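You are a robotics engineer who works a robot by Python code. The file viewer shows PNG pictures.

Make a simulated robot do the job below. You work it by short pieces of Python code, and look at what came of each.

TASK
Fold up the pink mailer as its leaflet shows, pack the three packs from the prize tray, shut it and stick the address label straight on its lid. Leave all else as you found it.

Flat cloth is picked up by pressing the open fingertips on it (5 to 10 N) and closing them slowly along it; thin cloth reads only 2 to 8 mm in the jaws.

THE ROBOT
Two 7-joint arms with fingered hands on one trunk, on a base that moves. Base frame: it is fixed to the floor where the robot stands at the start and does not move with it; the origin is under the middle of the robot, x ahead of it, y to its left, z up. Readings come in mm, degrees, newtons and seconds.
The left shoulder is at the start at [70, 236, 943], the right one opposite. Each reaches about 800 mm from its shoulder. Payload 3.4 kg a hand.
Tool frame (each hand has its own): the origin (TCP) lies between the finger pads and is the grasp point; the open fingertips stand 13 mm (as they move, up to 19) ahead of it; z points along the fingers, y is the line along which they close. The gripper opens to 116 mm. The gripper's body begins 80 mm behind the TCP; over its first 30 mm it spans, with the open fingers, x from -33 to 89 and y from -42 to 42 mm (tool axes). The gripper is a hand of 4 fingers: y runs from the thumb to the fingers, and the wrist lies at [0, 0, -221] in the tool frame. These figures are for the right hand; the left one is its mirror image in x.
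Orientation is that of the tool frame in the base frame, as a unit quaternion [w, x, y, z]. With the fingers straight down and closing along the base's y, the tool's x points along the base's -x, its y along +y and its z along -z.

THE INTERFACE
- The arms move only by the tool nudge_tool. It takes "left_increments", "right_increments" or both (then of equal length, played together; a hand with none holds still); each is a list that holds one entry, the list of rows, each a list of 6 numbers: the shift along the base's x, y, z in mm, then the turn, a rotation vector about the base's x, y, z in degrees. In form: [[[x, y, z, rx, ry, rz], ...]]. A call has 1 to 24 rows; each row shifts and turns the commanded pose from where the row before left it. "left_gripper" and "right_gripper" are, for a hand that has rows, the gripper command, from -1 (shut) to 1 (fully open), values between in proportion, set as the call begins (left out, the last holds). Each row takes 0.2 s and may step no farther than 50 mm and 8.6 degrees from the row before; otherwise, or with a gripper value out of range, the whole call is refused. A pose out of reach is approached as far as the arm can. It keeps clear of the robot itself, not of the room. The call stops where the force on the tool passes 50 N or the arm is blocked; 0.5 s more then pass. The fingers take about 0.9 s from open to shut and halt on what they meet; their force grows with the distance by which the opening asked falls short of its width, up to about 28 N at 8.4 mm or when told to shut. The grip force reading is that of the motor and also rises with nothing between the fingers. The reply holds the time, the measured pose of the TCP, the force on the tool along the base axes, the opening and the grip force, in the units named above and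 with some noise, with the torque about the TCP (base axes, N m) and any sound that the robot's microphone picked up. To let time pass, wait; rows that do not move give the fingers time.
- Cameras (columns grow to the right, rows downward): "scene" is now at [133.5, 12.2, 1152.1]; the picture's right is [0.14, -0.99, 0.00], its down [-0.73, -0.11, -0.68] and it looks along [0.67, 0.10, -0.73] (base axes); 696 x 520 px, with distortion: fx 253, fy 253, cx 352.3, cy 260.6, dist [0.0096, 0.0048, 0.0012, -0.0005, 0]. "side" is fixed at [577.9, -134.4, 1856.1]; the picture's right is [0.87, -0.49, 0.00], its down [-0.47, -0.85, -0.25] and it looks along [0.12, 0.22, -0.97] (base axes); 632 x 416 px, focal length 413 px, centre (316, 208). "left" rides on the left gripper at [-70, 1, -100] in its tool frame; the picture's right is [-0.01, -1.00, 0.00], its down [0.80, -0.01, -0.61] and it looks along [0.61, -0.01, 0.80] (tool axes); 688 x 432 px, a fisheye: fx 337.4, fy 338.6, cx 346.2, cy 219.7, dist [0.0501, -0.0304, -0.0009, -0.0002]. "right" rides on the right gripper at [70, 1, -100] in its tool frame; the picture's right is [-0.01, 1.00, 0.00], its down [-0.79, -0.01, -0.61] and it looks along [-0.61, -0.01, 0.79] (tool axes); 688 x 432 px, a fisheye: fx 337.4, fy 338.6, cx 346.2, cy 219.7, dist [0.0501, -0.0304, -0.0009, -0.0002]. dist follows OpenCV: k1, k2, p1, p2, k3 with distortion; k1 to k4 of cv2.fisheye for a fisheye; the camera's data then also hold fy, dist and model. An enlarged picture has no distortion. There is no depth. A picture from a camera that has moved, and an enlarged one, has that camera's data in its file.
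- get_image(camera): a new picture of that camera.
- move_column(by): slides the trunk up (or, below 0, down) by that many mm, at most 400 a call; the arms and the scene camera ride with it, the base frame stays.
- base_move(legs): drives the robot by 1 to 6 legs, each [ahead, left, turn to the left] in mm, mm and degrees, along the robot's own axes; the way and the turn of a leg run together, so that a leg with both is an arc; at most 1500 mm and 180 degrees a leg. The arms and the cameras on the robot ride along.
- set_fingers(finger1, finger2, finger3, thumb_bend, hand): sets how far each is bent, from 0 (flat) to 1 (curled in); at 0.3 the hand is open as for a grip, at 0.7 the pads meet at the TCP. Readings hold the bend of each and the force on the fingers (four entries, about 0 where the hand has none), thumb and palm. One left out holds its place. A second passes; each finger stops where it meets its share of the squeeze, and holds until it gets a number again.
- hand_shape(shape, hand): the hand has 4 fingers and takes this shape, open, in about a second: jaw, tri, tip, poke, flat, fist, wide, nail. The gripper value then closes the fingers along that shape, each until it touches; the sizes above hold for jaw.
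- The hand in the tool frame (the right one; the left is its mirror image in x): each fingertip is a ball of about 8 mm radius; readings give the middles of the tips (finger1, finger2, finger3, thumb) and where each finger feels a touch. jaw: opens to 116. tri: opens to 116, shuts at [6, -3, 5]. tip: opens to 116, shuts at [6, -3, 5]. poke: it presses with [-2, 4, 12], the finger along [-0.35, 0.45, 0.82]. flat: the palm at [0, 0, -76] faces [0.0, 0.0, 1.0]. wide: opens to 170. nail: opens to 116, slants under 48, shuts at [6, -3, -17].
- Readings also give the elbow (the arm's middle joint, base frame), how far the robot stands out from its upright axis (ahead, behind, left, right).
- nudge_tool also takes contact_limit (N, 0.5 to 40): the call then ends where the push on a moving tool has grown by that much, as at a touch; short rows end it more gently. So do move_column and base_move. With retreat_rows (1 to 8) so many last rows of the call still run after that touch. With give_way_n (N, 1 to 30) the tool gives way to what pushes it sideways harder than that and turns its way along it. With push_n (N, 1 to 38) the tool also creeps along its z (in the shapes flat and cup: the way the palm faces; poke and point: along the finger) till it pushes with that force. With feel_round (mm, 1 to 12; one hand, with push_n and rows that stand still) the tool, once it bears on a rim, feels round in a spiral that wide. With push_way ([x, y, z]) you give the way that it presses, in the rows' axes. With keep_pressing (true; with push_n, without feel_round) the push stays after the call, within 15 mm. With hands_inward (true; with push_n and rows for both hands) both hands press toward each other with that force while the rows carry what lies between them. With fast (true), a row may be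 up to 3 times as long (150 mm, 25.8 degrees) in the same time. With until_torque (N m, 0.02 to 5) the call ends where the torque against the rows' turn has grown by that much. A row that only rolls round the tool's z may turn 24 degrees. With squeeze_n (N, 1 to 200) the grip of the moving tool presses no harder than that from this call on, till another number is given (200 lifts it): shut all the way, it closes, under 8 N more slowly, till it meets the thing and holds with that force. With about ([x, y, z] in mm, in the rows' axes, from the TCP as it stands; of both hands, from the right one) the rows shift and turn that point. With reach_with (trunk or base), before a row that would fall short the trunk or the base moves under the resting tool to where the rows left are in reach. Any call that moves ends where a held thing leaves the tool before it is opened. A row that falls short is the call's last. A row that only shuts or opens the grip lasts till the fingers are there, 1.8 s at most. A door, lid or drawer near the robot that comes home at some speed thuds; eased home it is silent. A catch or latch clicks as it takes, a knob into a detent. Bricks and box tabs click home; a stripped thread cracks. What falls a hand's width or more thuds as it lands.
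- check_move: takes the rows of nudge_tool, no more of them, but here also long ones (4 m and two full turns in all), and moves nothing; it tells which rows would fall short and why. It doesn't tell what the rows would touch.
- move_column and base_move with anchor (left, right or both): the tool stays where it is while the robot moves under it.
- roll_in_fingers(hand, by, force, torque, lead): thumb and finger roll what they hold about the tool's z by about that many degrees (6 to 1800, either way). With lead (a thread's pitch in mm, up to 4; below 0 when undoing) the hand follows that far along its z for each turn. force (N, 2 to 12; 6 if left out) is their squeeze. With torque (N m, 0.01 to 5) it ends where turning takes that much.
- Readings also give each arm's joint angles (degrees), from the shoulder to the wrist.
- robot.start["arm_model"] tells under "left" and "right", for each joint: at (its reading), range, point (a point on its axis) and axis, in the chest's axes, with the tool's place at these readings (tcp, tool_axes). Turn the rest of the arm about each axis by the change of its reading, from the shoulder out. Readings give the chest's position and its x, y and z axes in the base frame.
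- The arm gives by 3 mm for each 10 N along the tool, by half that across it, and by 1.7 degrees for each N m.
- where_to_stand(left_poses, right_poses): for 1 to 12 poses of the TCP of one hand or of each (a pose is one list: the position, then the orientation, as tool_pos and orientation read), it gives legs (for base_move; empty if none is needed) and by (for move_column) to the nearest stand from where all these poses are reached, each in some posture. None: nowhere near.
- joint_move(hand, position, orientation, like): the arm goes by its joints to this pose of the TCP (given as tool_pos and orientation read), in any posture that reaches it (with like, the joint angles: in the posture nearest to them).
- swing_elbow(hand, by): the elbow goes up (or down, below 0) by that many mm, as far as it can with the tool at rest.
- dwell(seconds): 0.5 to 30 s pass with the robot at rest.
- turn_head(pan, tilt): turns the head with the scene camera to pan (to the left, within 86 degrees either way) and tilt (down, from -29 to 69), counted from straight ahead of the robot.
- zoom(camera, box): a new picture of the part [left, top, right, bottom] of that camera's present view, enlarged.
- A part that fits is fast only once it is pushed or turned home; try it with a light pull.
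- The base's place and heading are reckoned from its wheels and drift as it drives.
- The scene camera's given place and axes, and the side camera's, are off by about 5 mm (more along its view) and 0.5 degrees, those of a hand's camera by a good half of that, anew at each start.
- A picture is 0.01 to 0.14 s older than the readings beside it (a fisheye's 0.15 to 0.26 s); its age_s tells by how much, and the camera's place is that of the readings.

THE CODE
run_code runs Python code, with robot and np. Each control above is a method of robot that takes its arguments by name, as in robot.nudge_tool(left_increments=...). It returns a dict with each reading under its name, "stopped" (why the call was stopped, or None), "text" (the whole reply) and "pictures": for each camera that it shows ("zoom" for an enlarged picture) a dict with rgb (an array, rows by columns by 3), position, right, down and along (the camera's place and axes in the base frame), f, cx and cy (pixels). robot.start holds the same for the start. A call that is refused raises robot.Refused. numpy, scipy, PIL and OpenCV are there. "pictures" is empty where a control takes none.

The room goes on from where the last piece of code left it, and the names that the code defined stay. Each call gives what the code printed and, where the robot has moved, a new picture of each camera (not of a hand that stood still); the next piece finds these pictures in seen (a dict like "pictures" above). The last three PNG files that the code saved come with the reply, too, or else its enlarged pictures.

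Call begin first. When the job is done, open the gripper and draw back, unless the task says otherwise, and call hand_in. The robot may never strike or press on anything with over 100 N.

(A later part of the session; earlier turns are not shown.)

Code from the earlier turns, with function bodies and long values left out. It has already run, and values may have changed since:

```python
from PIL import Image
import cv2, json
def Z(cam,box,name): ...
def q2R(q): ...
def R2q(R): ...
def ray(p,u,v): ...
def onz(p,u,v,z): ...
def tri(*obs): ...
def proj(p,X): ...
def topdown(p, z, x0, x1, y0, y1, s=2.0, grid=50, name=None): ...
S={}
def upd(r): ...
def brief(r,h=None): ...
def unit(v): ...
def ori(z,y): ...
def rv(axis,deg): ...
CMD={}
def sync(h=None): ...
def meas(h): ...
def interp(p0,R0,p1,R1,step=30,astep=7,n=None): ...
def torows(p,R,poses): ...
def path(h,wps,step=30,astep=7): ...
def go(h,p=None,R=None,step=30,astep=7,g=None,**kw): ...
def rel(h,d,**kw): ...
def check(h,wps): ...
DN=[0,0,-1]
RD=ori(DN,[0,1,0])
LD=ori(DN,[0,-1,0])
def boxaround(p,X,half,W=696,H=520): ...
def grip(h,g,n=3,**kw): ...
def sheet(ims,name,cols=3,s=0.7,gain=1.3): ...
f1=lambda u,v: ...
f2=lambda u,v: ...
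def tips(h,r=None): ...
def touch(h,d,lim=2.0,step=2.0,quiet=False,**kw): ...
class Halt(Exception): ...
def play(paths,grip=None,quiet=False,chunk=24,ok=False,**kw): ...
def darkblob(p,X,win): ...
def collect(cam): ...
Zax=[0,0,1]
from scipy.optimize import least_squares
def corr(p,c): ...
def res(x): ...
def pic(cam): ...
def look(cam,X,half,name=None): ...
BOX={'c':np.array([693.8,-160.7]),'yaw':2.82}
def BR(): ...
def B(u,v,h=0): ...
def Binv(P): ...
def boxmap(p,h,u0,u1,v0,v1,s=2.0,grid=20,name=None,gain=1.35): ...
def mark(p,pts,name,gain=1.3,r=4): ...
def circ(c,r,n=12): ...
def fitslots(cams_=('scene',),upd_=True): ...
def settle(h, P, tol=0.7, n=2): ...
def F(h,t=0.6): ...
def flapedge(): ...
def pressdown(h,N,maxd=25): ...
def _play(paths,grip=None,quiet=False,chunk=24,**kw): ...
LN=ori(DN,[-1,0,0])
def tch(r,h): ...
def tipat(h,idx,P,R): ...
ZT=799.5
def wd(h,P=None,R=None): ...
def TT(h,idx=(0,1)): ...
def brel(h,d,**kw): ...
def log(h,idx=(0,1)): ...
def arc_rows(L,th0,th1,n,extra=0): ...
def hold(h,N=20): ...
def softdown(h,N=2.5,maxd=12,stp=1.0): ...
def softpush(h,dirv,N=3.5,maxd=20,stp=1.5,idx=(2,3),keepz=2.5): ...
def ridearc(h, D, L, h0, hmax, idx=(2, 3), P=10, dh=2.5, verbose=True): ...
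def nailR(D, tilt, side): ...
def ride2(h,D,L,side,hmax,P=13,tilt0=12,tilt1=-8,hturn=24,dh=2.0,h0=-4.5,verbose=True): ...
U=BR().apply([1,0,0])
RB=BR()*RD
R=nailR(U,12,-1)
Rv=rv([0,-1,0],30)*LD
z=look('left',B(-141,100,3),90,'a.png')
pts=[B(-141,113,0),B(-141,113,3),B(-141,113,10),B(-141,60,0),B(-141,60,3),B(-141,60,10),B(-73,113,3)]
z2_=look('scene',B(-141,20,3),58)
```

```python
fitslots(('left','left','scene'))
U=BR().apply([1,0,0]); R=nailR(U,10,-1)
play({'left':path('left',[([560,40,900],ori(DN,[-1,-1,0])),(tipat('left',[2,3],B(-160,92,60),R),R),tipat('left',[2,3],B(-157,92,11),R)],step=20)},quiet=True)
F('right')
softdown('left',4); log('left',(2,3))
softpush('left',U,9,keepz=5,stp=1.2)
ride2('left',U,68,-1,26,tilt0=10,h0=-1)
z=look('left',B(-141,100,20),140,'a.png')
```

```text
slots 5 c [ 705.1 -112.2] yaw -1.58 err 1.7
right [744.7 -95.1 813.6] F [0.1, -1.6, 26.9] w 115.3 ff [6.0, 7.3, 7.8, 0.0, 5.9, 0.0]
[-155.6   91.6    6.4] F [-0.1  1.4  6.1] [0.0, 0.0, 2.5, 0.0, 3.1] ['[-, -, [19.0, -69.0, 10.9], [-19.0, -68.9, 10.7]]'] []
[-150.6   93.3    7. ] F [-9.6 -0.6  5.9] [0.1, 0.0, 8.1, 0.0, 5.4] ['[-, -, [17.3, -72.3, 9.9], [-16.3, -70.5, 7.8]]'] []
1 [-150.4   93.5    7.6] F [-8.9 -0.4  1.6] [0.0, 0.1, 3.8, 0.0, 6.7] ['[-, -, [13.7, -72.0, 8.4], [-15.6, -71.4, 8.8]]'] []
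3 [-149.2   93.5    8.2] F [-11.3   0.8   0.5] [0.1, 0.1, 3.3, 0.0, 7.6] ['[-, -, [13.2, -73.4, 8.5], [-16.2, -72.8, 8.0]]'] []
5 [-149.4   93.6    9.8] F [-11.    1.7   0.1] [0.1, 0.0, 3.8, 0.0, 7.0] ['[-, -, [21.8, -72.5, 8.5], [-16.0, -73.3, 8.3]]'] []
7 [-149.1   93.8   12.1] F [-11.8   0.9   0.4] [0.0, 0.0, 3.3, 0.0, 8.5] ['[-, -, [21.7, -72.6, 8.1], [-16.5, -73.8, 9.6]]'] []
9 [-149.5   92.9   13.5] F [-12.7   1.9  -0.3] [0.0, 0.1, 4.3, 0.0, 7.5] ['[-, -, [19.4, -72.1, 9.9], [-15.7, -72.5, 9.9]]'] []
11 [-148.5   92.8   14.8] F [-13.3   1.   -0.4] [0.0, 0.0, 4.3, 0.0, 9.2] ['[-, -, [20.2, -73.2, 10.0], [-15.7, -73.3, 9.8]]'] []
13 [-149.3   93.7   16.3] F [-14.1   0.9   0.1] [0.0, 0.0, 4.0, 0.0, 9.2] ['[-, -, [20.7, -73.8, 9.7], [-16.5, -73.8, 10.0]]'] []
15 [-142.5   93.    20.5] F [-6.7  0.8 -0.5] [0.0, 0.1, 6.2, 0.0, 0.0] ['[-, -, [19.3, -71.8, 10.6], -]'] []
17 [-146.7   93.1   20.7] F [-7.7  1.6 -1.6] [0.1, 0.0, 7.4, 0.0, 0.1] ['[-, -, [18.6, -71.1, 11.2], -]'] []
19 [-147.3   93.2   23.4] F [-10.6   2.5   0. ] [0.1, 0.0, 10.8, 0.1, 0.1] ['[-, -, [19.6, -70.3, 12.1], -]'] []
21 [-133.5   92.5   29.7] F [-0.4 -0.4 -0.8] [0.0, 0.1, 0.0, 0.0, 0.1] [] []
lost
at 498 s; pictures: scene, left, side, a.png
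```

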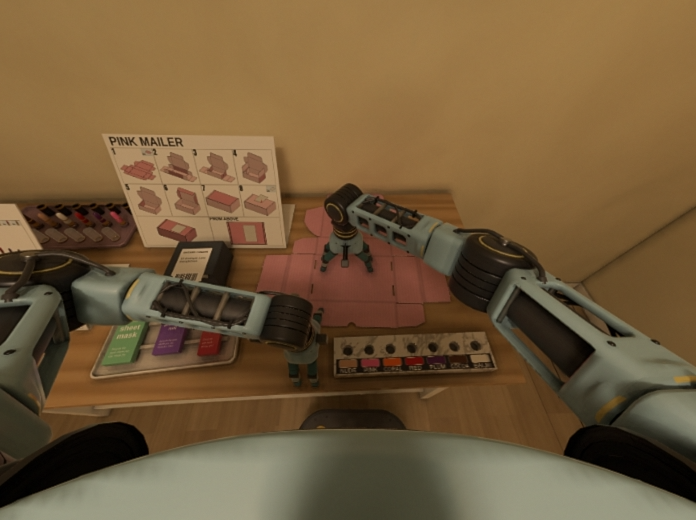

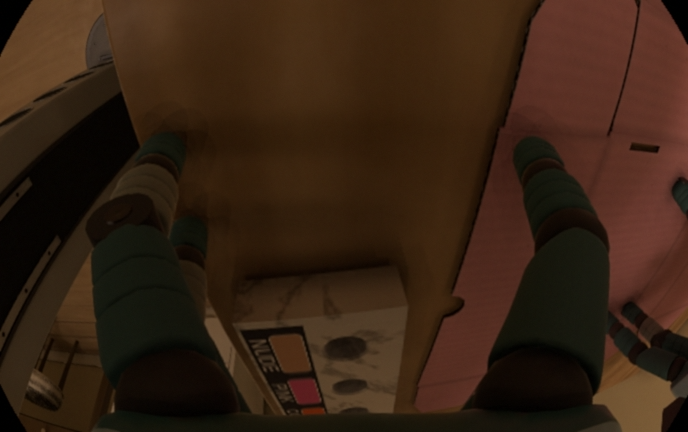

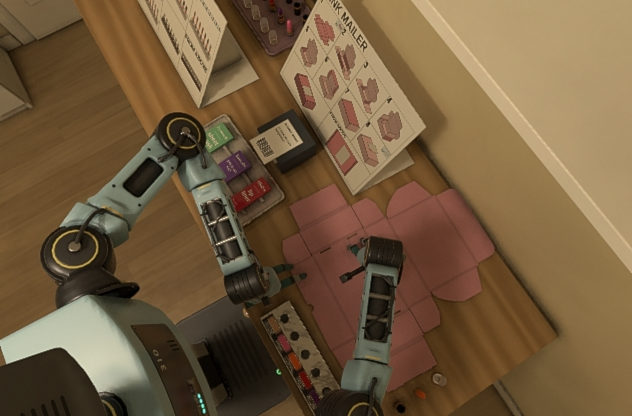

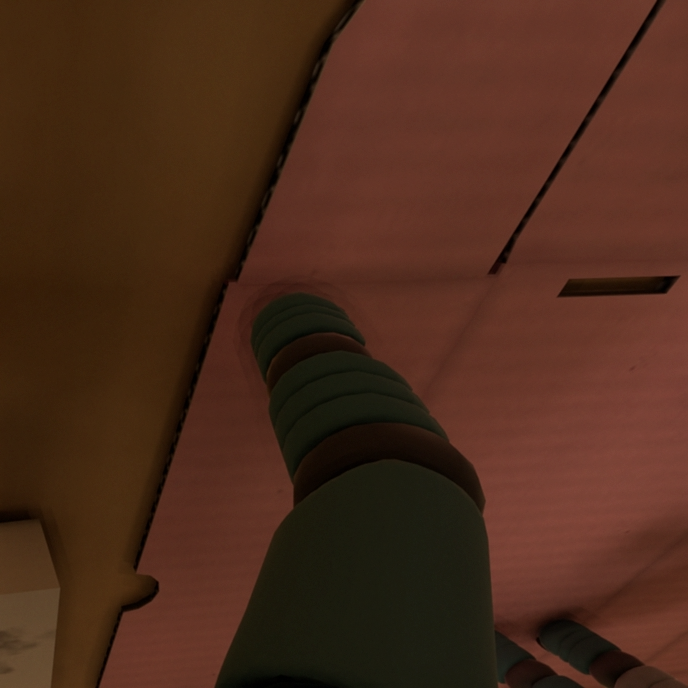

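```python
rel('left',[-20,10,40],quiet=True)
# drag blank toward me and square it
c0=CMD['right'][0]; sync('right'); 
r=play({'right':path('right',[(CMD['right'][0]+[-14,0,0],rv(Zax,3)*CMD['right'][1])],step=2,astep=1)},push_n=22,quiet=True)
rel('right',[0,0,20],step=5,quiet=True); go('right',B(-10,-30,110),quiet=True)
BOX['c']+=[-10,0];BOX['yaw']+=2
fitslots(('right','right','scene'));fitslots(('right','right','scene'))
U=BR().apply([1,0,0]); RB=BR()*RD
go('right',B(42,-5,19),RB,quiet=True); hold('right',28)
R=BR()*rv([0,-1,0],11)*LN
play({'left':path('left',[(tipat('left',[0,1],B(-160,88,50),R),R),tipat('left',[0,1],B(-157,88,11),R)],step=20)},quiet=True)
softdown('left',4); log('left')
softpush('left',U,9,keepz=6,stp=1.2,idx=(0,1))
z=look('left',B(-141,100,3),140,'a.png')
```

```text
slots 7 c [ 696.2 -113.7] yaw 0.37 err 5.1
slots 7 c [ 696.4 -113.7] yaw 0.3 err 4.2
right [ 734.1 -119.5  812.7] F [-3.9, -2.7, 28.2] w 116.1 ff [6.9, 8.4, 5.0, 0.1, 7.7, 0.0]
[-155.8   87.6    6.6] F [-0.2  0.5  4.2] [1.6, 1.8, 0.0, 0.0, 0.0] ['[[-18.4, 70.0, 10.7], [20.1, 70.4, 11.3], -, -]'] []
[-143.4   88.8    7.8] F [-9.8 -0.3  6.7] [4.5, 6.3, 0.0, 0.1, 0.1] ['[[-19.0, 64.8, 8.7], [18.7, 65.9, 8.9], -, -]'] []
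at 534 s; pictures: scene, right, left, side, a.png
```

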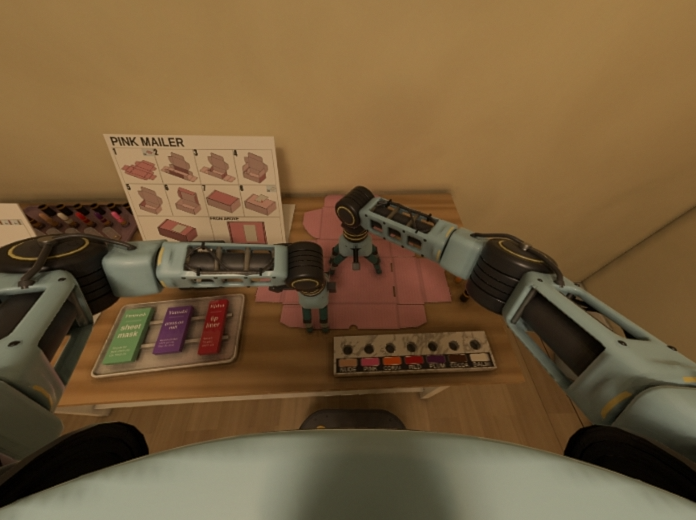

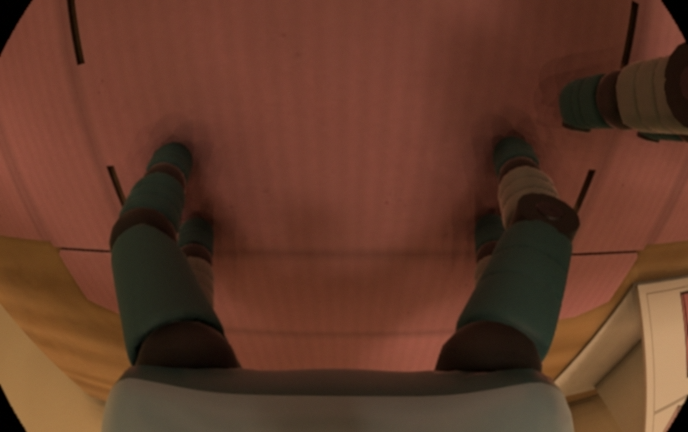

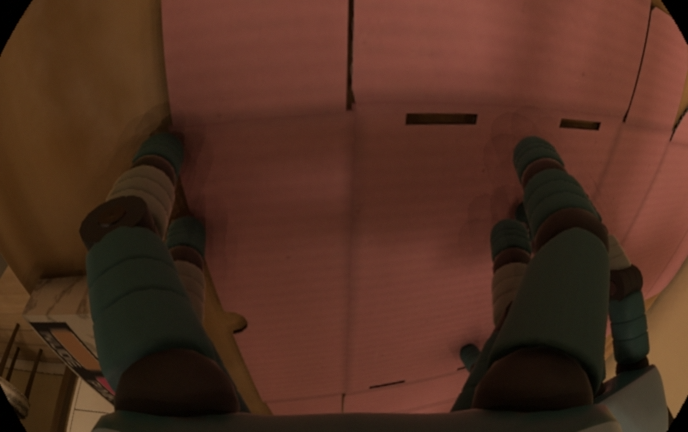

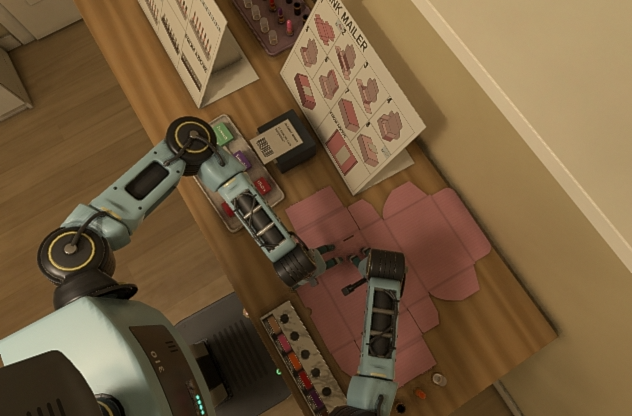

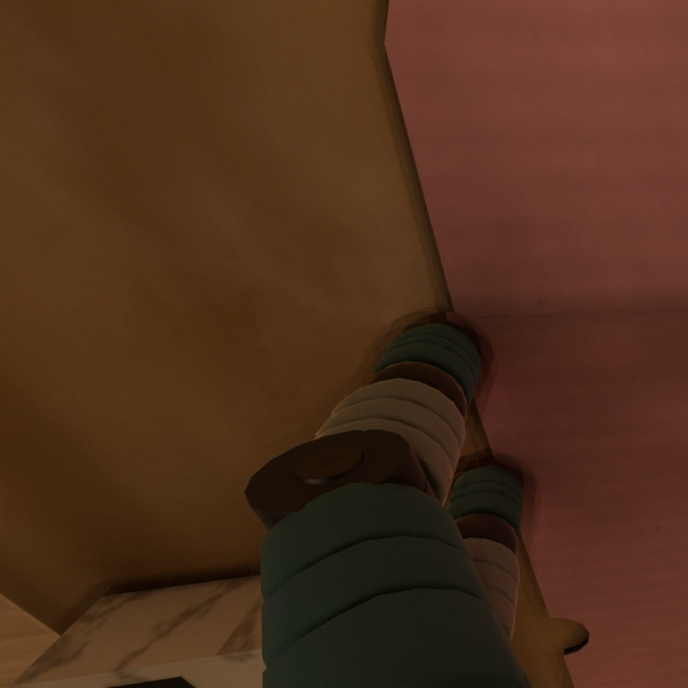

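```python
p0_,R0_=CMD['left']
ps=[(p0_+BR().apply([1.5,0,1.5]),R0_)]+[(p0_+BR().apply(d+[1.5,0,2.5]),R0_) for d in arc_rows(68,0,11,4,extra=1.5)]
r=play({'left':ps},quiet=True); log('left'); print(S['left_fingertips'])
z=look('left',B(-141,100,10),140,'a.png')
```

```text
[-130.5   88.3   20.3] F [-0.7  0.3  0. ] [0.0, 0.0, 0.0, 0.1, 0.0] [] []
[[-18.9, 65.7, 5.4], [17.9, 64.1, 5.4], [18.7, -67.3, 4.7], [-17.3, -64.7, 4.6]]
at 536 s; pictures: scene, left, side, a.png
```

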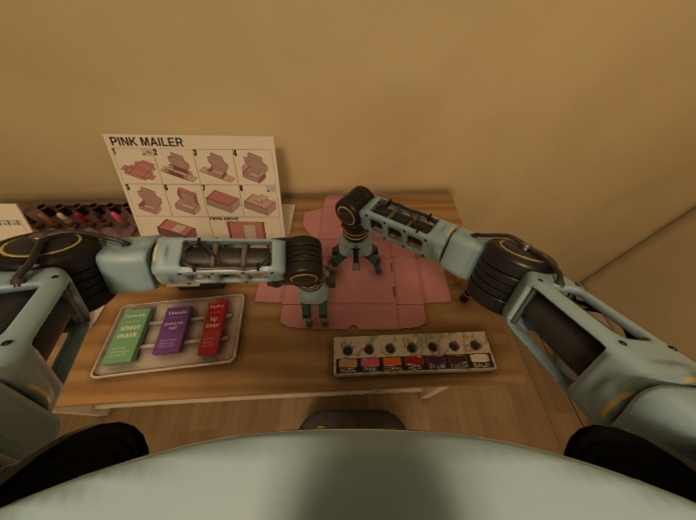

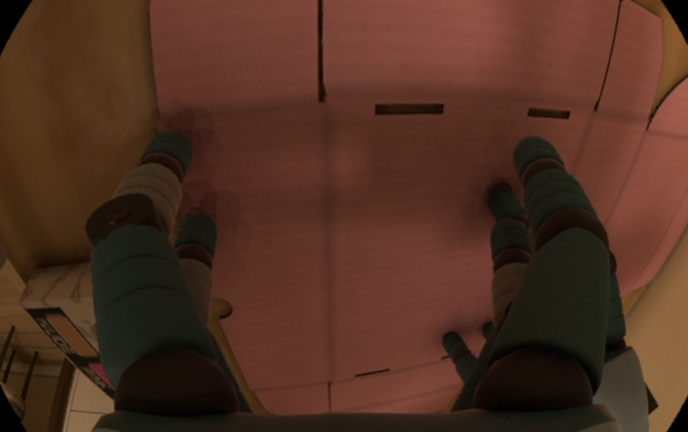

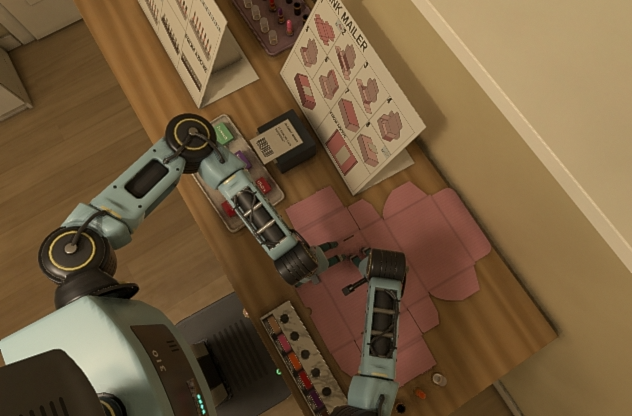

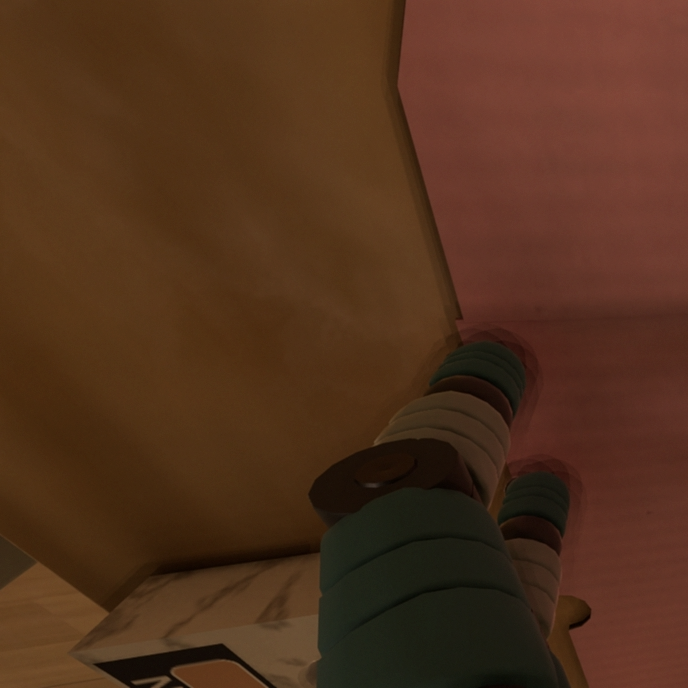

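```python
rel('left',[-10,10,70],quiet=True)
V=BR().apply([0,1,0])
R=nailR(-V,12,+1)
play({'left':path('left',[(B(-110,200,110),ori(DN,[-1,-1,0])),(B(-110,250,110),R)])},quiet=True)
r=upd(robot.set_fingers(hand='left',finger3=0.9,thumb_bend=0.9)); print(r['left_fingertips'],r['left_bend'])
z=look('scene',CMD['left'][0]+[0,0,30],90,'a.png')
fitslots(('left','scene','right'))
z=look('left',B(-100,182,3),120); mark(z,[B(-122,182,3),B(-78,182,3),B(-73,113,3),B(-141,113,3),B(-71,184,3)],'b.png');
```

```text
[[-18.9, 65.7, 5.4], [19.5, 65.2, 4.9], [19.0, -5.3, 5.5], [-18.8, 16.3, -11.3]] [0.3, 0.3, 0.71, 0.89]
slots 3 c [ 695.6 -113. ] yaw 0.47 err 2.8
at 542 s; pictures: scene, left, side, a.png, b.png
```

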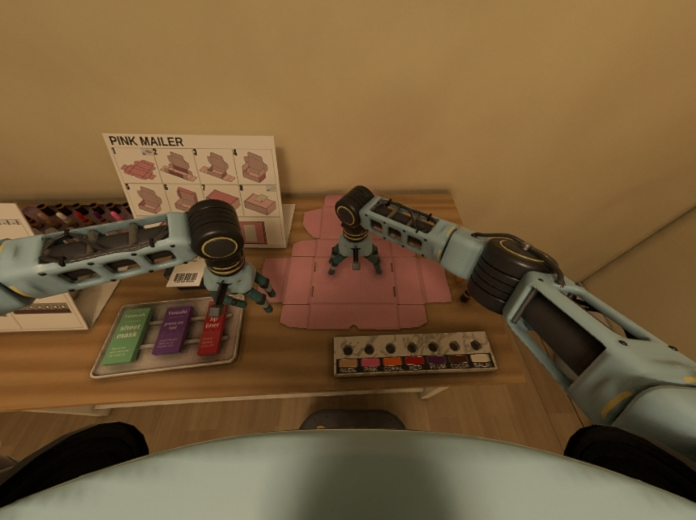

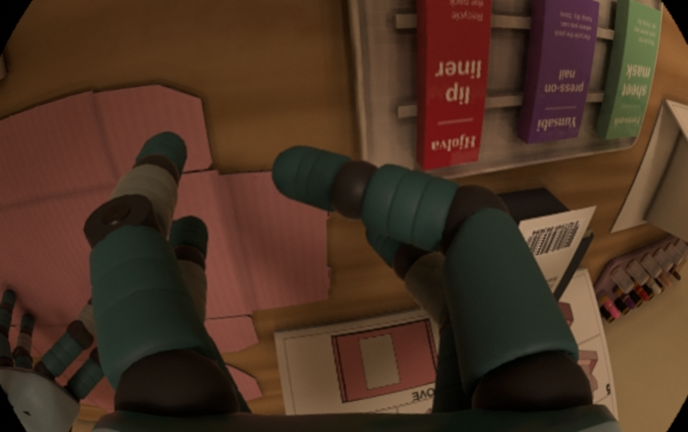

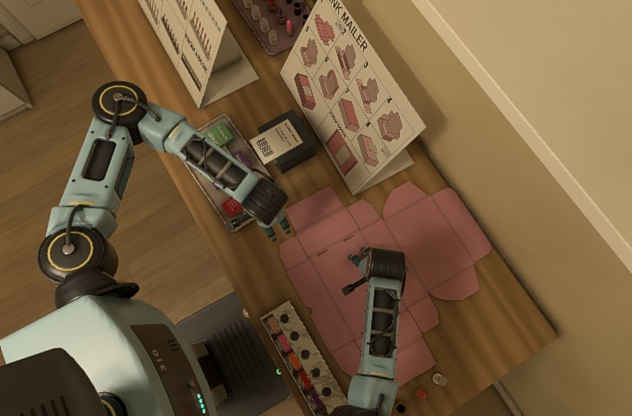

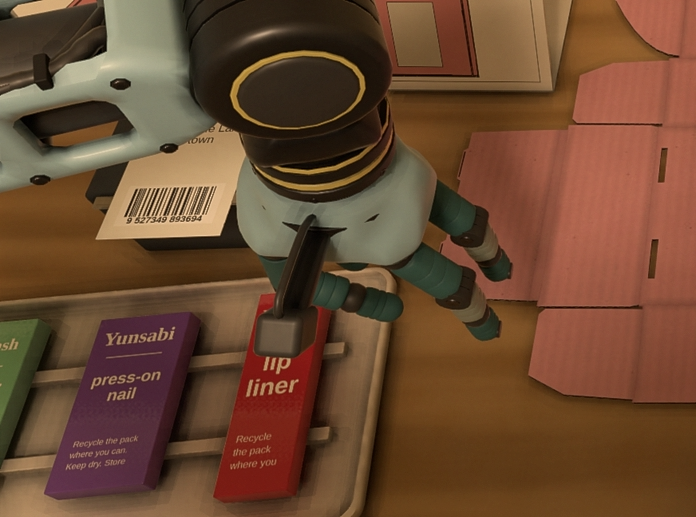

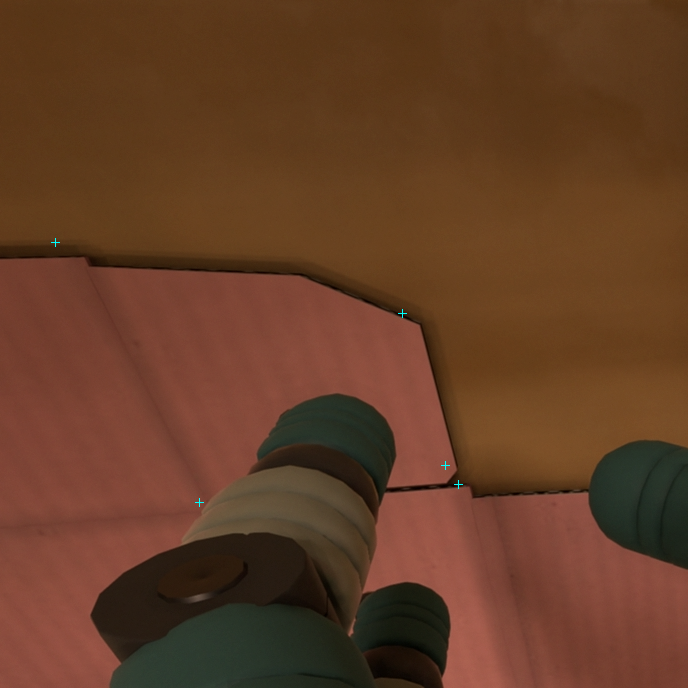

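```python
def fitpts(obs,upd_=True):
    # obs: (pic,u,v,(bu,bv,bh))
    def rs(x):
        out=[]
        for p,u,v,b in obs:
            X=np.r_[x[:2],ZT]+rv(Zax,x[2]).apply(b); o,d=ray(p,u,v); e=X-o; out+=list(e-d*(e@d))
        return out
    s=least_squares(rs,np.r_[BOX['c'],BOX['yaw']]); print('fit',s.x.round(2).tolist(),'err',np.abs(s.fun).max().round(1))
    if upd_: BOX['c']=s.x[:2].copy();BOX['yaw']=s.x[2]
ANG=dict(F=0,Bk=0,lid=0,tuck=0,dL=0,dR=0,eFL=0,eFR=0,eBL=0,eBR=0,sL=0,sR=0,iL=0,iR=0)
HZ=1.5
def hinge(p,axis,deg):
    R=rv(axis,deg); p=np.array(p,float)
    return lambda X:(R.apply(np.array(X,float)-p)+p)
def panels(A=None):
    A=dict(ANG,**(A or {})); out={}
    P=lambda pts:np.array([[a,b,HZ] for a,b in pts],float)
    out['base']=P([(-73,115.5),(75,115.5),(75,-115.5),(-73,-115.5)])
    f=hinge([-73,0,HZ],[0,1,0],A['F']); b=hinge([75,0,HZ],[0,-1,0],A['Bk'])
    out['F']=f(P([(-73,113),(-141,113),(-141,-113),(-73,-113)]))
    out['Bk']=b(P([(75,113),(142.5,113),(142.5,-113),(75,-113)]))
    l0=hinge([142.5,0,HZ],[0,-1,0],A['lid']); l=lambda X:b(l0(X))
    out['lid']=l(P([(142.5,104.5),(287,104.5),(287,-104.5),(142.5,-104.5)]))
    out['tuck']=l(hinge([287,0,HZ],[0,-1,0],A['tuck'])(P([(287,100),(330,100),(344,94),(350,80),(350,-80),(344,-94),(330,-100),(287,-100)])))
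    for s,n in [(1,'L'),(-1,'R')]:
        out['d'+n]=l(hinge([0,104.5*s,HZ],[s,0,0],A['d'+n])(P([(a,c*s) for a,c in [(147,104.5),(153,122),(175,144),(207,163),(260,163),(280,104.5)]])))
        e=lambda k:hinge([0,113*s,HZ],[s,0,0],A[k+n])
        out['eF'+n]=f(e('eF')(P([(a,c*s) for a,c in [(-76,113),(-76,179),(-79,182),(-122,182),(-136,157),(-139,113)]])))
        out['eB'+n]=b(e('eB')(P([(a,c*s) for a,c in [(78,113),(78,179),(81,182),(125,182),(138,157),(141,113)]])))
        sd=hinge([0,115.5*s,HZ],[s,0,0],A['s'+n])
        out['s'+n]=sd(P([(a,c*s) for a,c in [(-74,115.5),(-74,183.5),(76,183.5),(76,115.5)]]))
        i1=hinge([0,183.5*s,HZ],[s,0,0],A['i'+n]/2); i2=hinge([0,191*s,HZ],[s,0,0],A['i'+n]/2)
        out['i'+n]=sd(i1(i2(P([(a,c*s) for a,c in [(-70,191),(-67,256.5),(69,256.5),(72,191)]]))))
    return out
def wire(p,name=None,A=None,only=None,gain=1.4,pts=None):
    im=np.clip(p['rgb']*gain,0,255).astype(np.uint8).copy(); ov=im.copy()
    for k,poly in panels(A).items():
        if only and k not in only: continue
        W=np.r_[BOX['c'],ZT]+BR().apply(poly); W=np.vstack([W,W[:1]])
        D=np.vstack([np.linspace(W[i],W[i+1],10) for i in range(len(W)-1)])
        ok=((D-p['position'])@p['along'])>15; uv=proj(p,D)
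        for i in range(len(D)-1):
            if ok[i] and ok[i+1] and np.abs(uv[i:i+2]).max()<5000: cv2.line(ov,tuple(np.round(uv[i]).astype(int).tolist()),tuple(np.round(uv[i+1]).astype(int).tolist()),(0,255,255),1,cv2.LINE_AA)
    im=cv2.addWeighted(im,.45,ov,.55,0)
    if pts is not None:
        for uv in proj(p,np.array(pts,float)): cv2.drawMarker(im,(int(uv[0]),int(uv[1])),(255,255,0),cv2.MARKER_CROSS,8,1)
    if name: Image.fromarray(im).save(name)
    return im
fitpts([(z,421,324,(-122,182,3)),(z,86,257,(-141,113,3)),(z,470,487,(-74,183.5,3)),(z,302,275,(-136,157,3))])
wire(look('scene',B(60,0,0),130),'a.png'); wire(pic('left'),'b.png');
```

```text
fit [697.99, -109.62, 0.08] err 0.7
at 542 s; pictures: a.png, b.png
```

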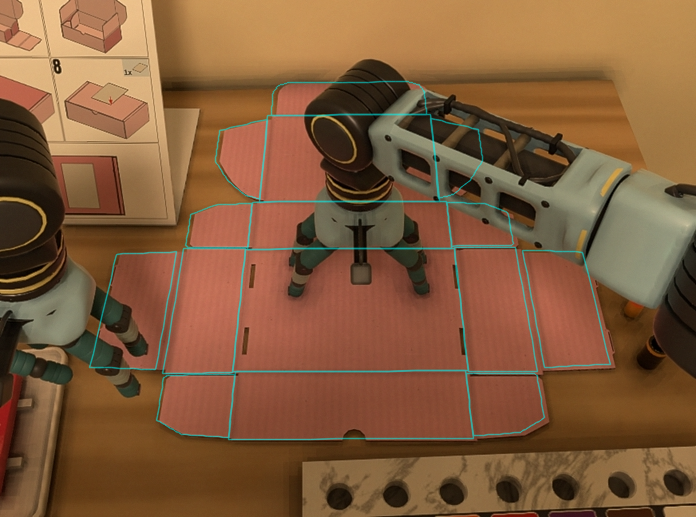

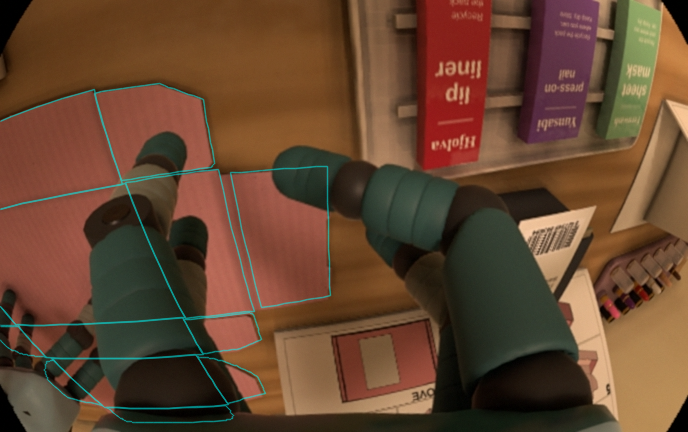

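```python
V=BR().apply([0,1,0]);U=BR().apply([1,0,0])
def ride3(h,D,L,side,cx,th1,P=6,tilt0=12,follow=0.6,dth=3,idx=(1,),unload=3,verbose=True):
    c=np.array([cx,74*side,9.]); Pc=CMD[h][0]+CMD[h][1].apply(c); th=0
    for k in range(2):
        Pc=Pc+[0,0,unload/2]+D*0.4; R=nailR(D,tilt0,side); play({h:[(Pc-R.apply(c),R)]*2},quiet=True)
    while th<th1:
        a,b=np.radians([th,th+dth]); rad=D*np.cos(a)-np.array([0,0,np.sin(a)])
        f=-np.dot(S[h+'_ft_force'],rad)
        Pc=Pc+D*L*(np.cos(a)-np.cos(b))+[0,0,L*(np.sin(b)-np.sin(a))]+rad*float(np.clip((P-f)*0.25,-0.8,0.8)); th+=dth
        R=nailR(D,tilt0+follow*th,side)
        play({h:[(Pc-R.apply(c),R)]*2},quiet=True)
        if verbose: print(th,end=' '); log(h,idx)
        if max(S[h+'_finger forces'])<0.4: print('lost'); return False
    return True
R=nailR(-V,12,+1)
play({'left':path('left',[(tipat('left',[1],B(-101,198,50),R),R),tipat('left',[1],B(-101,197,11),R)],step=20)},quiet=True)
F('right')
softdown('left',3); log('left',(1,))
softpush('left',-V,6,keepz=4,stp=1.2,idx=(1,))
ride3('left',-V,69,+1,19,48)
z=look('scene',B(-100,150,20),70,'a.png')
```

```text
right [ 735.6 -118.2  813.1] F [-1.4, -3.5, 27.4] w 115.9 ff [7.6, 7.9, 6.3, 0.0, 6.2, 0.1]
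[-99.2 197.2   7.5] F [0.7 1.2 4.1] [1.8, 2.6, 0.1, 0.1, 0.0] ['[[-18.1, 69.9, 11.5], [18.7, 71.3, 10.6], -, -]'] []
L p=[578.8 138.8 824.6] z=[-0.0, 0.2, -0.98] y=[0.0, -0.98, -0.2] F=[-1.3, 1.8, 0.3] w=37.3 g=0.5 ff=[0.4, 1.1, 0.1, 0.0, 0.0, 0.0]
STOPPED stopped in row 3 (left hand): the held thing left the tool; the commanded pose is now the measured one
left_touch: [[-18.8, 67.7, 13.1], [15.3, 72.4, 7.9], -, -]
right_touch: [[18.6, 66.0, 9.6], [-18.9, 65.6, 9.9], [-18.7, -65.7, 11.1], [16.9, -66.1, 9.9]]
stopped in row 3 (left hand): the held thing left the tool; the commanded pose is now the measured one
Traceback (most recent call last):
  File "code55", line 20, in <module>
    softpush('left',-V,6,keepz=4,stp=1.2,idx=(1,))
    ~~~~~~~~^^^^^^^^^^^^^^^^^^^^^^^^^^^^^^^^^^^^^^
  File "code44", line 15, in softpush
    r=play({h:[(CMD[h][0]+dirv*stp+[0,0,dz],CMD[h][1])]*3},quiet=True); d+=stp
  File "code18", line 7, in play
    if r.get('stopped') and not ok and 'contact_limit' not in kw and 'until_torque' not in kw: raise Halt('stopped')
                                                                                               ^^^^^^^^^^^^^^^^^^^^^
Halt: stopped
at 558 s; pictures: scene, left, side
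```

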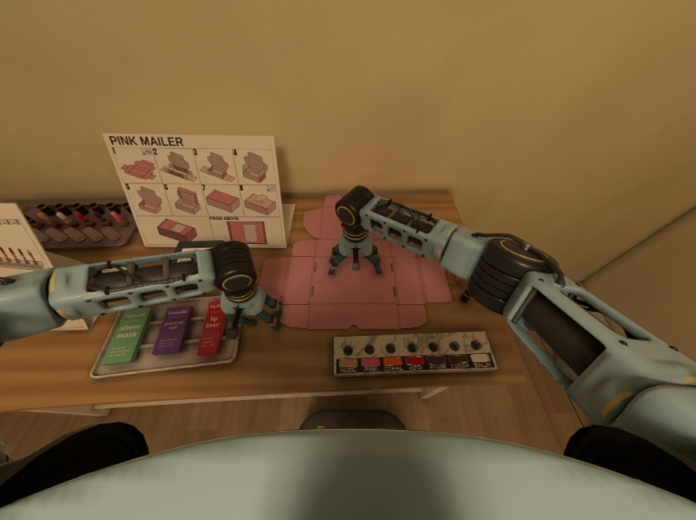

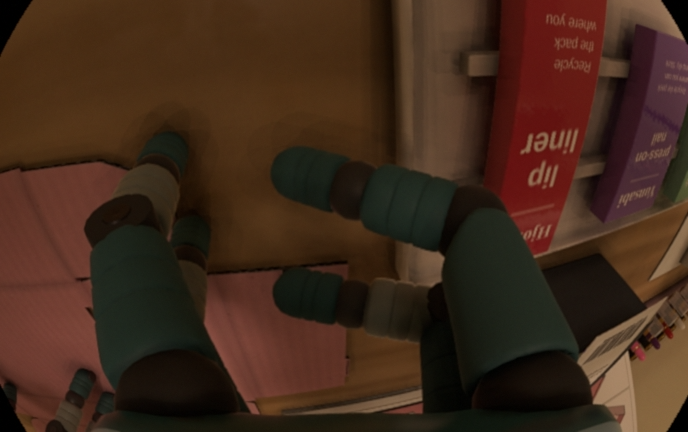

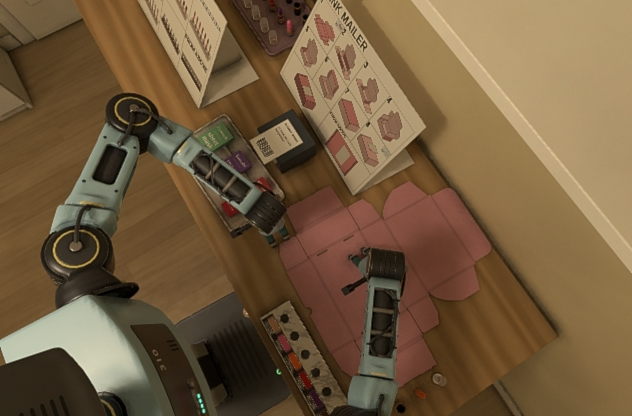

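```python
F('right'); 
play({'left':[(CMD['left'][0],nailR(-V,12,+1))]*2},quiet=True,ok=True)
softdown('left',3); log('left',(1,))
softpush('left',-V,6,keepz=4,stp=1.2,idx=(1,))
ride3('left',-V,69,+1,19,48)
z=look('scene',B(-100,150,20),70,'a.png')
```

```text
right [ 735.2 -117.5  813.4] F [-2.6, -1.8, 27.7] w 115.7 ff [6.5, 8.8, 5.7, 0.0, 6.4, 0.0]
[-100.7  185.4    6.9] F [1.1 2.8 3.8] [2.8, 2.5, 0.0, 0.0, 0.0] ['[[-18.5, 71.0, 10.5], [15.9, 71.0, 8.6], -, -]'] []
[-99.2 183.7   6.4] F [-0.7  6.1  3.9] [0.0, 8.2, 0.1, 0.0, 0.0] ['[-, [16.3, 62.7, 12.5], -, -]'] []
3 [-99.8 186.1  14.3] F [0.1 3.9 0.7] [0.0, 4.4, 0.1, 0.1, 0.1] ['[-, [13.4, 62.3, 12.3], -, -]'] []
6 [-99.3 182.4  17.6] F [-0.8  5.6  0.3] [0.0, 5.7, 0.0, 0.0, 0.1] ['[-, [13.9, 62.0, 11.8], -, -]'] []
9 [-99.6 182.5  22.2] F [-0.4  5.   1.2] [0.0, 4.8, 0.0, 0.1, 0.0] ['[-, [13.7, 61.6, 11.9], -, -]'] []
12 [-99.7 181.4  26.4] F [0.6 4.9 0.2] [0.0, 4.5, 0.0, 0.1, 0.0] ['[-, [14.0, 61.6, 11.7], -, -]'] []
15 [-98.8 181.2  29.8] F [-0.2  4.6  1. ] [0.0, 5.1, 0.0, 0.0, 0.0] ['[-, [13.7, 61.4, 12.8], -, -]'] []
18 [-100.6  179.3   35.7] F [0.1 5.  1.8] [0.0, 4.3, 0.0, 0.0, 0.0] ['[-, [14.2, 61.2, 12.6], -, -]'] []
21 [-100.   178.7   36.8] F [0.  4.6 0.4] [0.0, 4.3, 0.1, 0.0, 0.1] ['[-, [13.8, 62.1, 12.8], -, -]'] []
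24 [-100.1  174.9   42.9] F [0.  4.  1.4] [0.0, 4.3, 0.0, 0.0, 0.1] ['[-, [14.3, 62.3, 13.2], -, -]'] []
27 [-100.9  171.9   46.3] F [1.  4.4 1.5] [0.0, 5.1, 0.0, 0.0, 0.0] ['[-, [13.3, 62.0, 12.4], -, -]'] []
30 [-101.1  169.3   49.2] F [2.  5.  1.7] [0.0, 5.3, 0.0, 0.0, 0.0] ['[-, [14.6, 62.2, 14.0], -, -]'] []
33 [-99.1 166.5  53.6] F [0.  4.1 1.8] [0.1, 4.3, 0.0, 0.0, 0.1] ['[-, [15.2, 63.3, 12.1], -, -]'] []
36 [-99.6 165.1  55.3] F [2.  4.1 2.7] [0.0, 5.3, 0.0, 0.1, 0.0] ['[-, [14.8, 62.8, 13.2], -, -]'] []
39 [-100.2  162.2   59.2] F [1.5 4.8 2.8] [0.0, 5.9, 0.0, 0.0, 0.1] ['[-, [16.4, 62.2, 14.7], -, -]'] []
42 [-99.8 157.4  63.5] F [-1.   2.6  4.3] [0.0, 4.4, 0.0, 0.1, 0.0] ['[-, [16.6, 63.1, 14.7], -, -]'] []
45 [-99.9 152.8  66. ] F [-1.   3.6  2.9] [0.0, 4.5, 0.0, 0.0, 0.0] ['[-, [17.0, 63.5, 13.6], -, -]'] []
48 [-100.   150.5   67.9] F [-1.4  3.9  3.3] [0.0, 5.0, 0.1, 0.1, 0.0] ['[-, [17.1, 62.7, 14.1], -, -]'] []
at 587 s; pictures: scene, left, side, a.png
```

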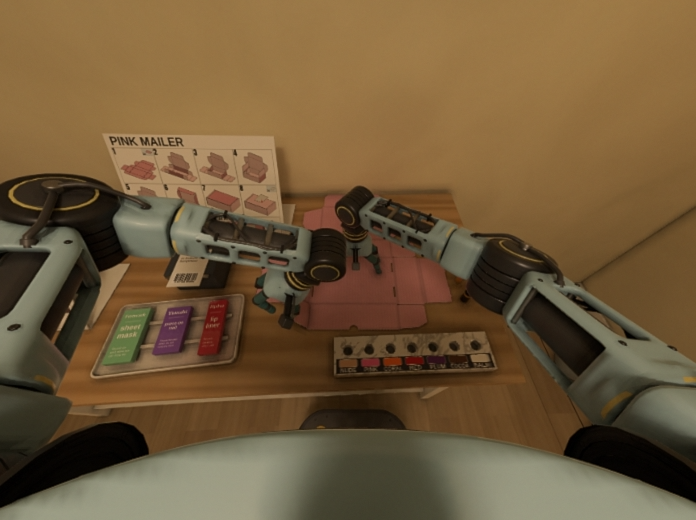

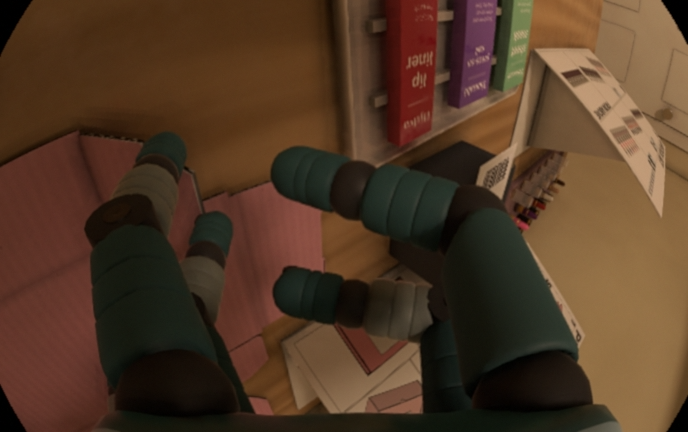

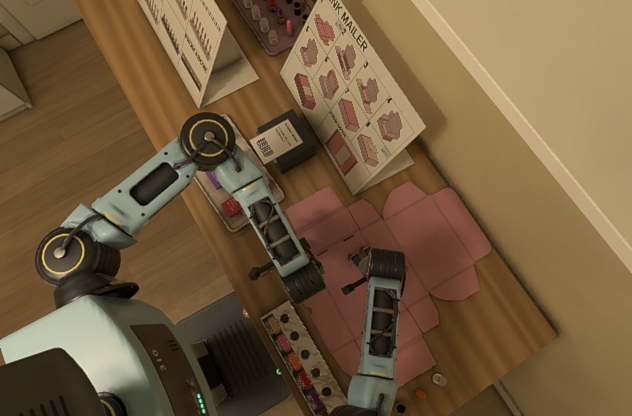

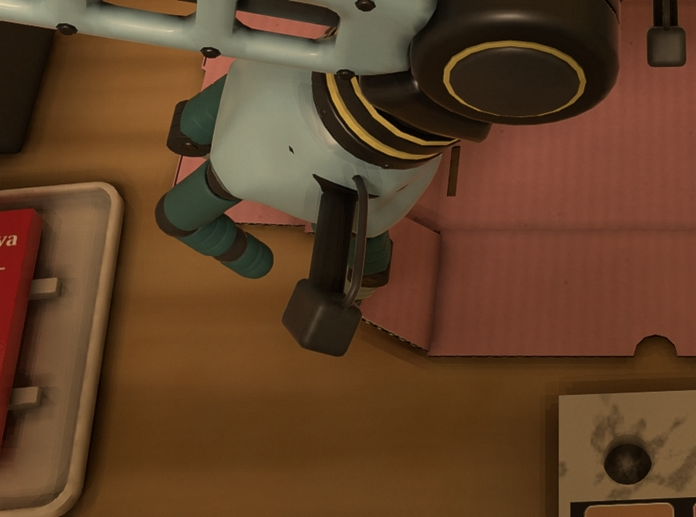

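```python
a=np.radians(50)
go('left',CMD['left'][0]+V*14*np.cos(a)+[0,0,14*np.sin(a)],step=3,quiet=True,ok=True)
go('left',CMD['left'][0]+V*20+[0,0,50],step=15,quiet=True,ok=True)
go('left',B(-110,250,130),nailR(-V,-10,+1),quiet=True,ok=True)
upd(robot.hand_shape(shape='jaw',hand='left'))
zl=look('left',B(-100,150,20),130); zs=look('scene',B(-100,130,20),58)
wire(zl,'a.png',dict(eFL=30),only=['F','eFL','sL','base']);wire(zs,'b.png',dict(eFL=30),only=['F','eFL','sL','base']);
```

```text
at 594 s; pictures: scene, left, side, a.png, b.png
```

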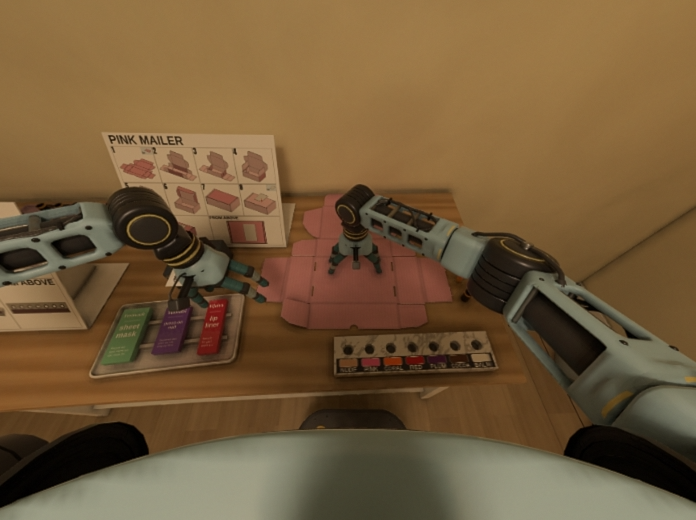

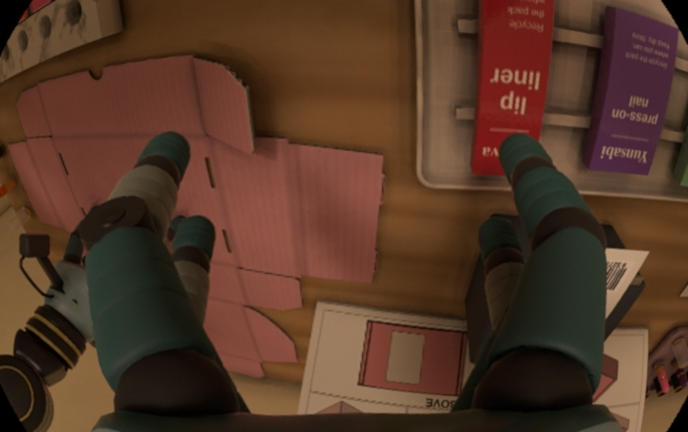

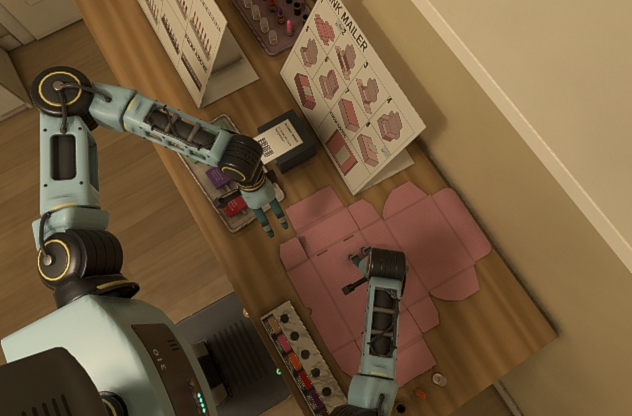

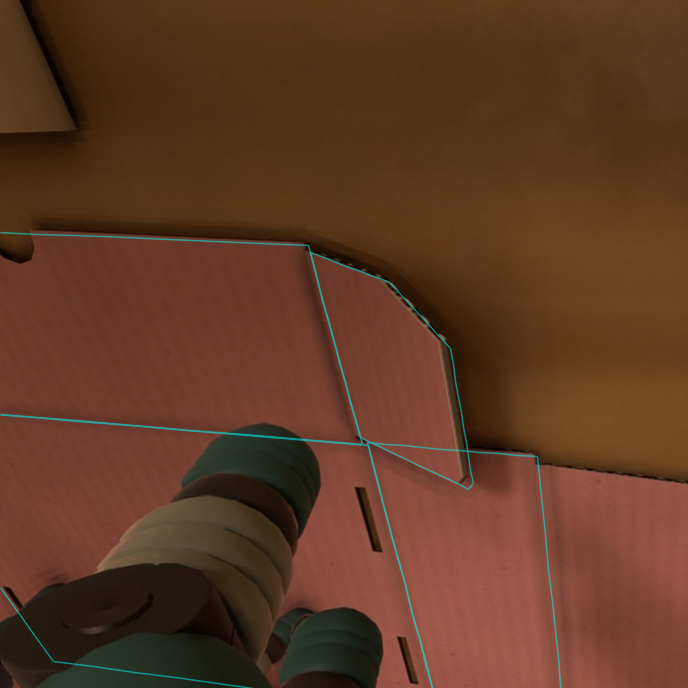

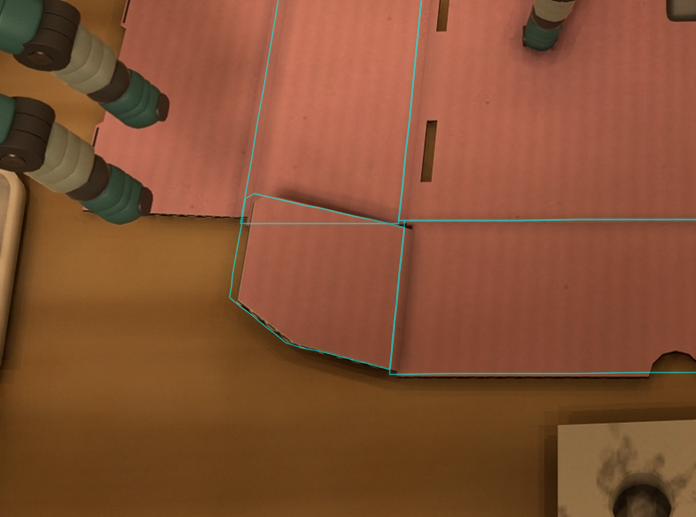

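```python
ANG['eFL']=30
R=BR()*rv([0,-1,0],65)*LN
wps=[(tipat('left',[1],B(-150,190,90),BR()*rv([0,-1,0],30)*LN),BR()*rv([0,-1,0],30)*LN),(tipat('left',[1],B(-160,162,40),R),R),(tipat('left',[1],B(-155,162,12),R),R),(tipat('left',[1],B(-131,162,11),R),R),(tipat('left',[1],B(-131,75,11),R),R),(tipat('left',[1],B(-110,75,40),R),R),(tipat('left',[1],B(-57,75,50),R),R)]
print([round(wd('left',*w)) for w in wps]); check('left',wps)
print(R.apply([19,66,5]),R.apply([-19,66,5]))
```

```text
[223, 227, 255, 264, 294, 280, 301]
left left hand would fall short: row 1, 2, 3, 4, 5, 6, 7 (row 1: joint 4 at its end (1 is at the shoulder); short by 7.0 mm and 16.0 degrees; another posture of the arm reaches the last pose; with reach_with the robot looks for a place from which the rows are in reach)
left fingertips at the last pose, as now bent (base frame): [[640.0, 4.0, 851.0], [641.0, -34.0, 851.0], [696.0, -34.0, 969.0], [695.0, 4.0, 968.0]]
[-23.3 -19.  -61.9] [-23.4  19.  -61.9]
at 594 s; pictures: scene, side
```

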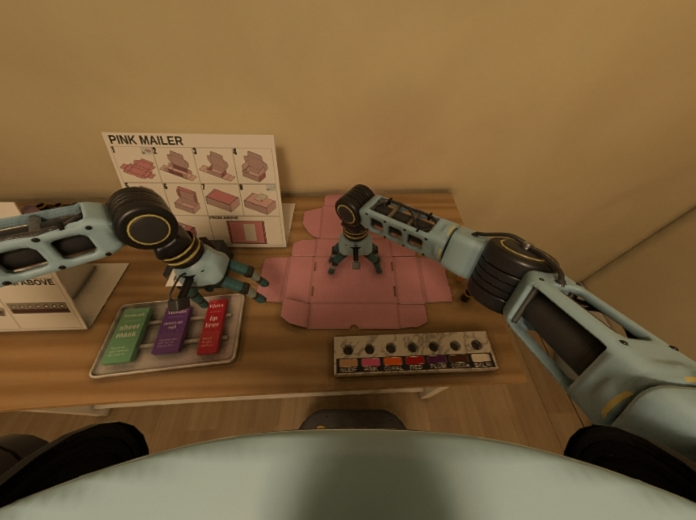

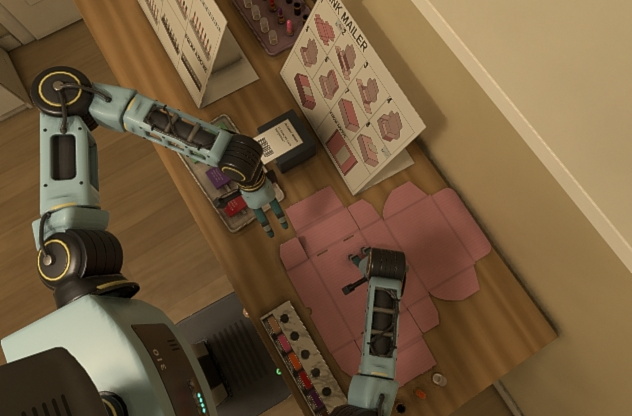

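```python
r=upd(robot.move_column(by=55,anchor='both')); brief(r); sync()
print(wd('right'))
R30=BR()*rv([0,-1,0],30)*LN
wps=[(B(-90,200,90),BR()*ori(DN,[-1,-1,0])),(tipat('left',[1],B(-140,170,65),R30),R30),(tipat('left',[1],B(-155,162,30),R),R),(tipat('left',[1],B(-155,162,12),R),R),(tipat('left',[1],B(-131,162,11),R),R),(tipat('left',[1],B(-131,75,11),R),R),(tipat('left',[1],B(-110,75,40),R),R),(tipat('left',[1],B(-57,75,50),R),R)]
print([round(wd('left',*w)) for w in wps]); check('left',wps)
```

```text
L p=[587.9 138.3 929.8] z=[-0.0, -0.17, -0.99] y=[-0.0, -0.99, 0.17] F=[0.1, 0.7, -0.7] w=115.3 g=0.0 ff=[0.1, 0.1, 0.1, 0.0, 0.0, 0.1]
R p=[ 736.3 -117.6  812. ] z=[-0.0, -0.0, -1.0] y=[-0.02, 1.0, 0.0] F=[-1.0, -1.1, 29.0] w=114.6 g=0.0 ff=[11.0, 5.7, 5.1, 0.0, 7.3, 0.0]
right_touch: [[17.6, 67.4, 10.1], [-19.0, 66.0, 10.1], [-18.8, -65.9, 9.5], [17.2, -66.4, 10.5]]
556.6063487312407
[355, 276, 290, 307, 315, 342, 324, 341]
left every row is in reach
left fingertips at the last pose, as now bent (base frame): [[640.0, 4.0, 851.0], [641.0, -34.0, 850.0], [697.0, -33.0, 970.0], [697.0, 4.0, 970.0]]
at 596 s; pictures: scene, side
```

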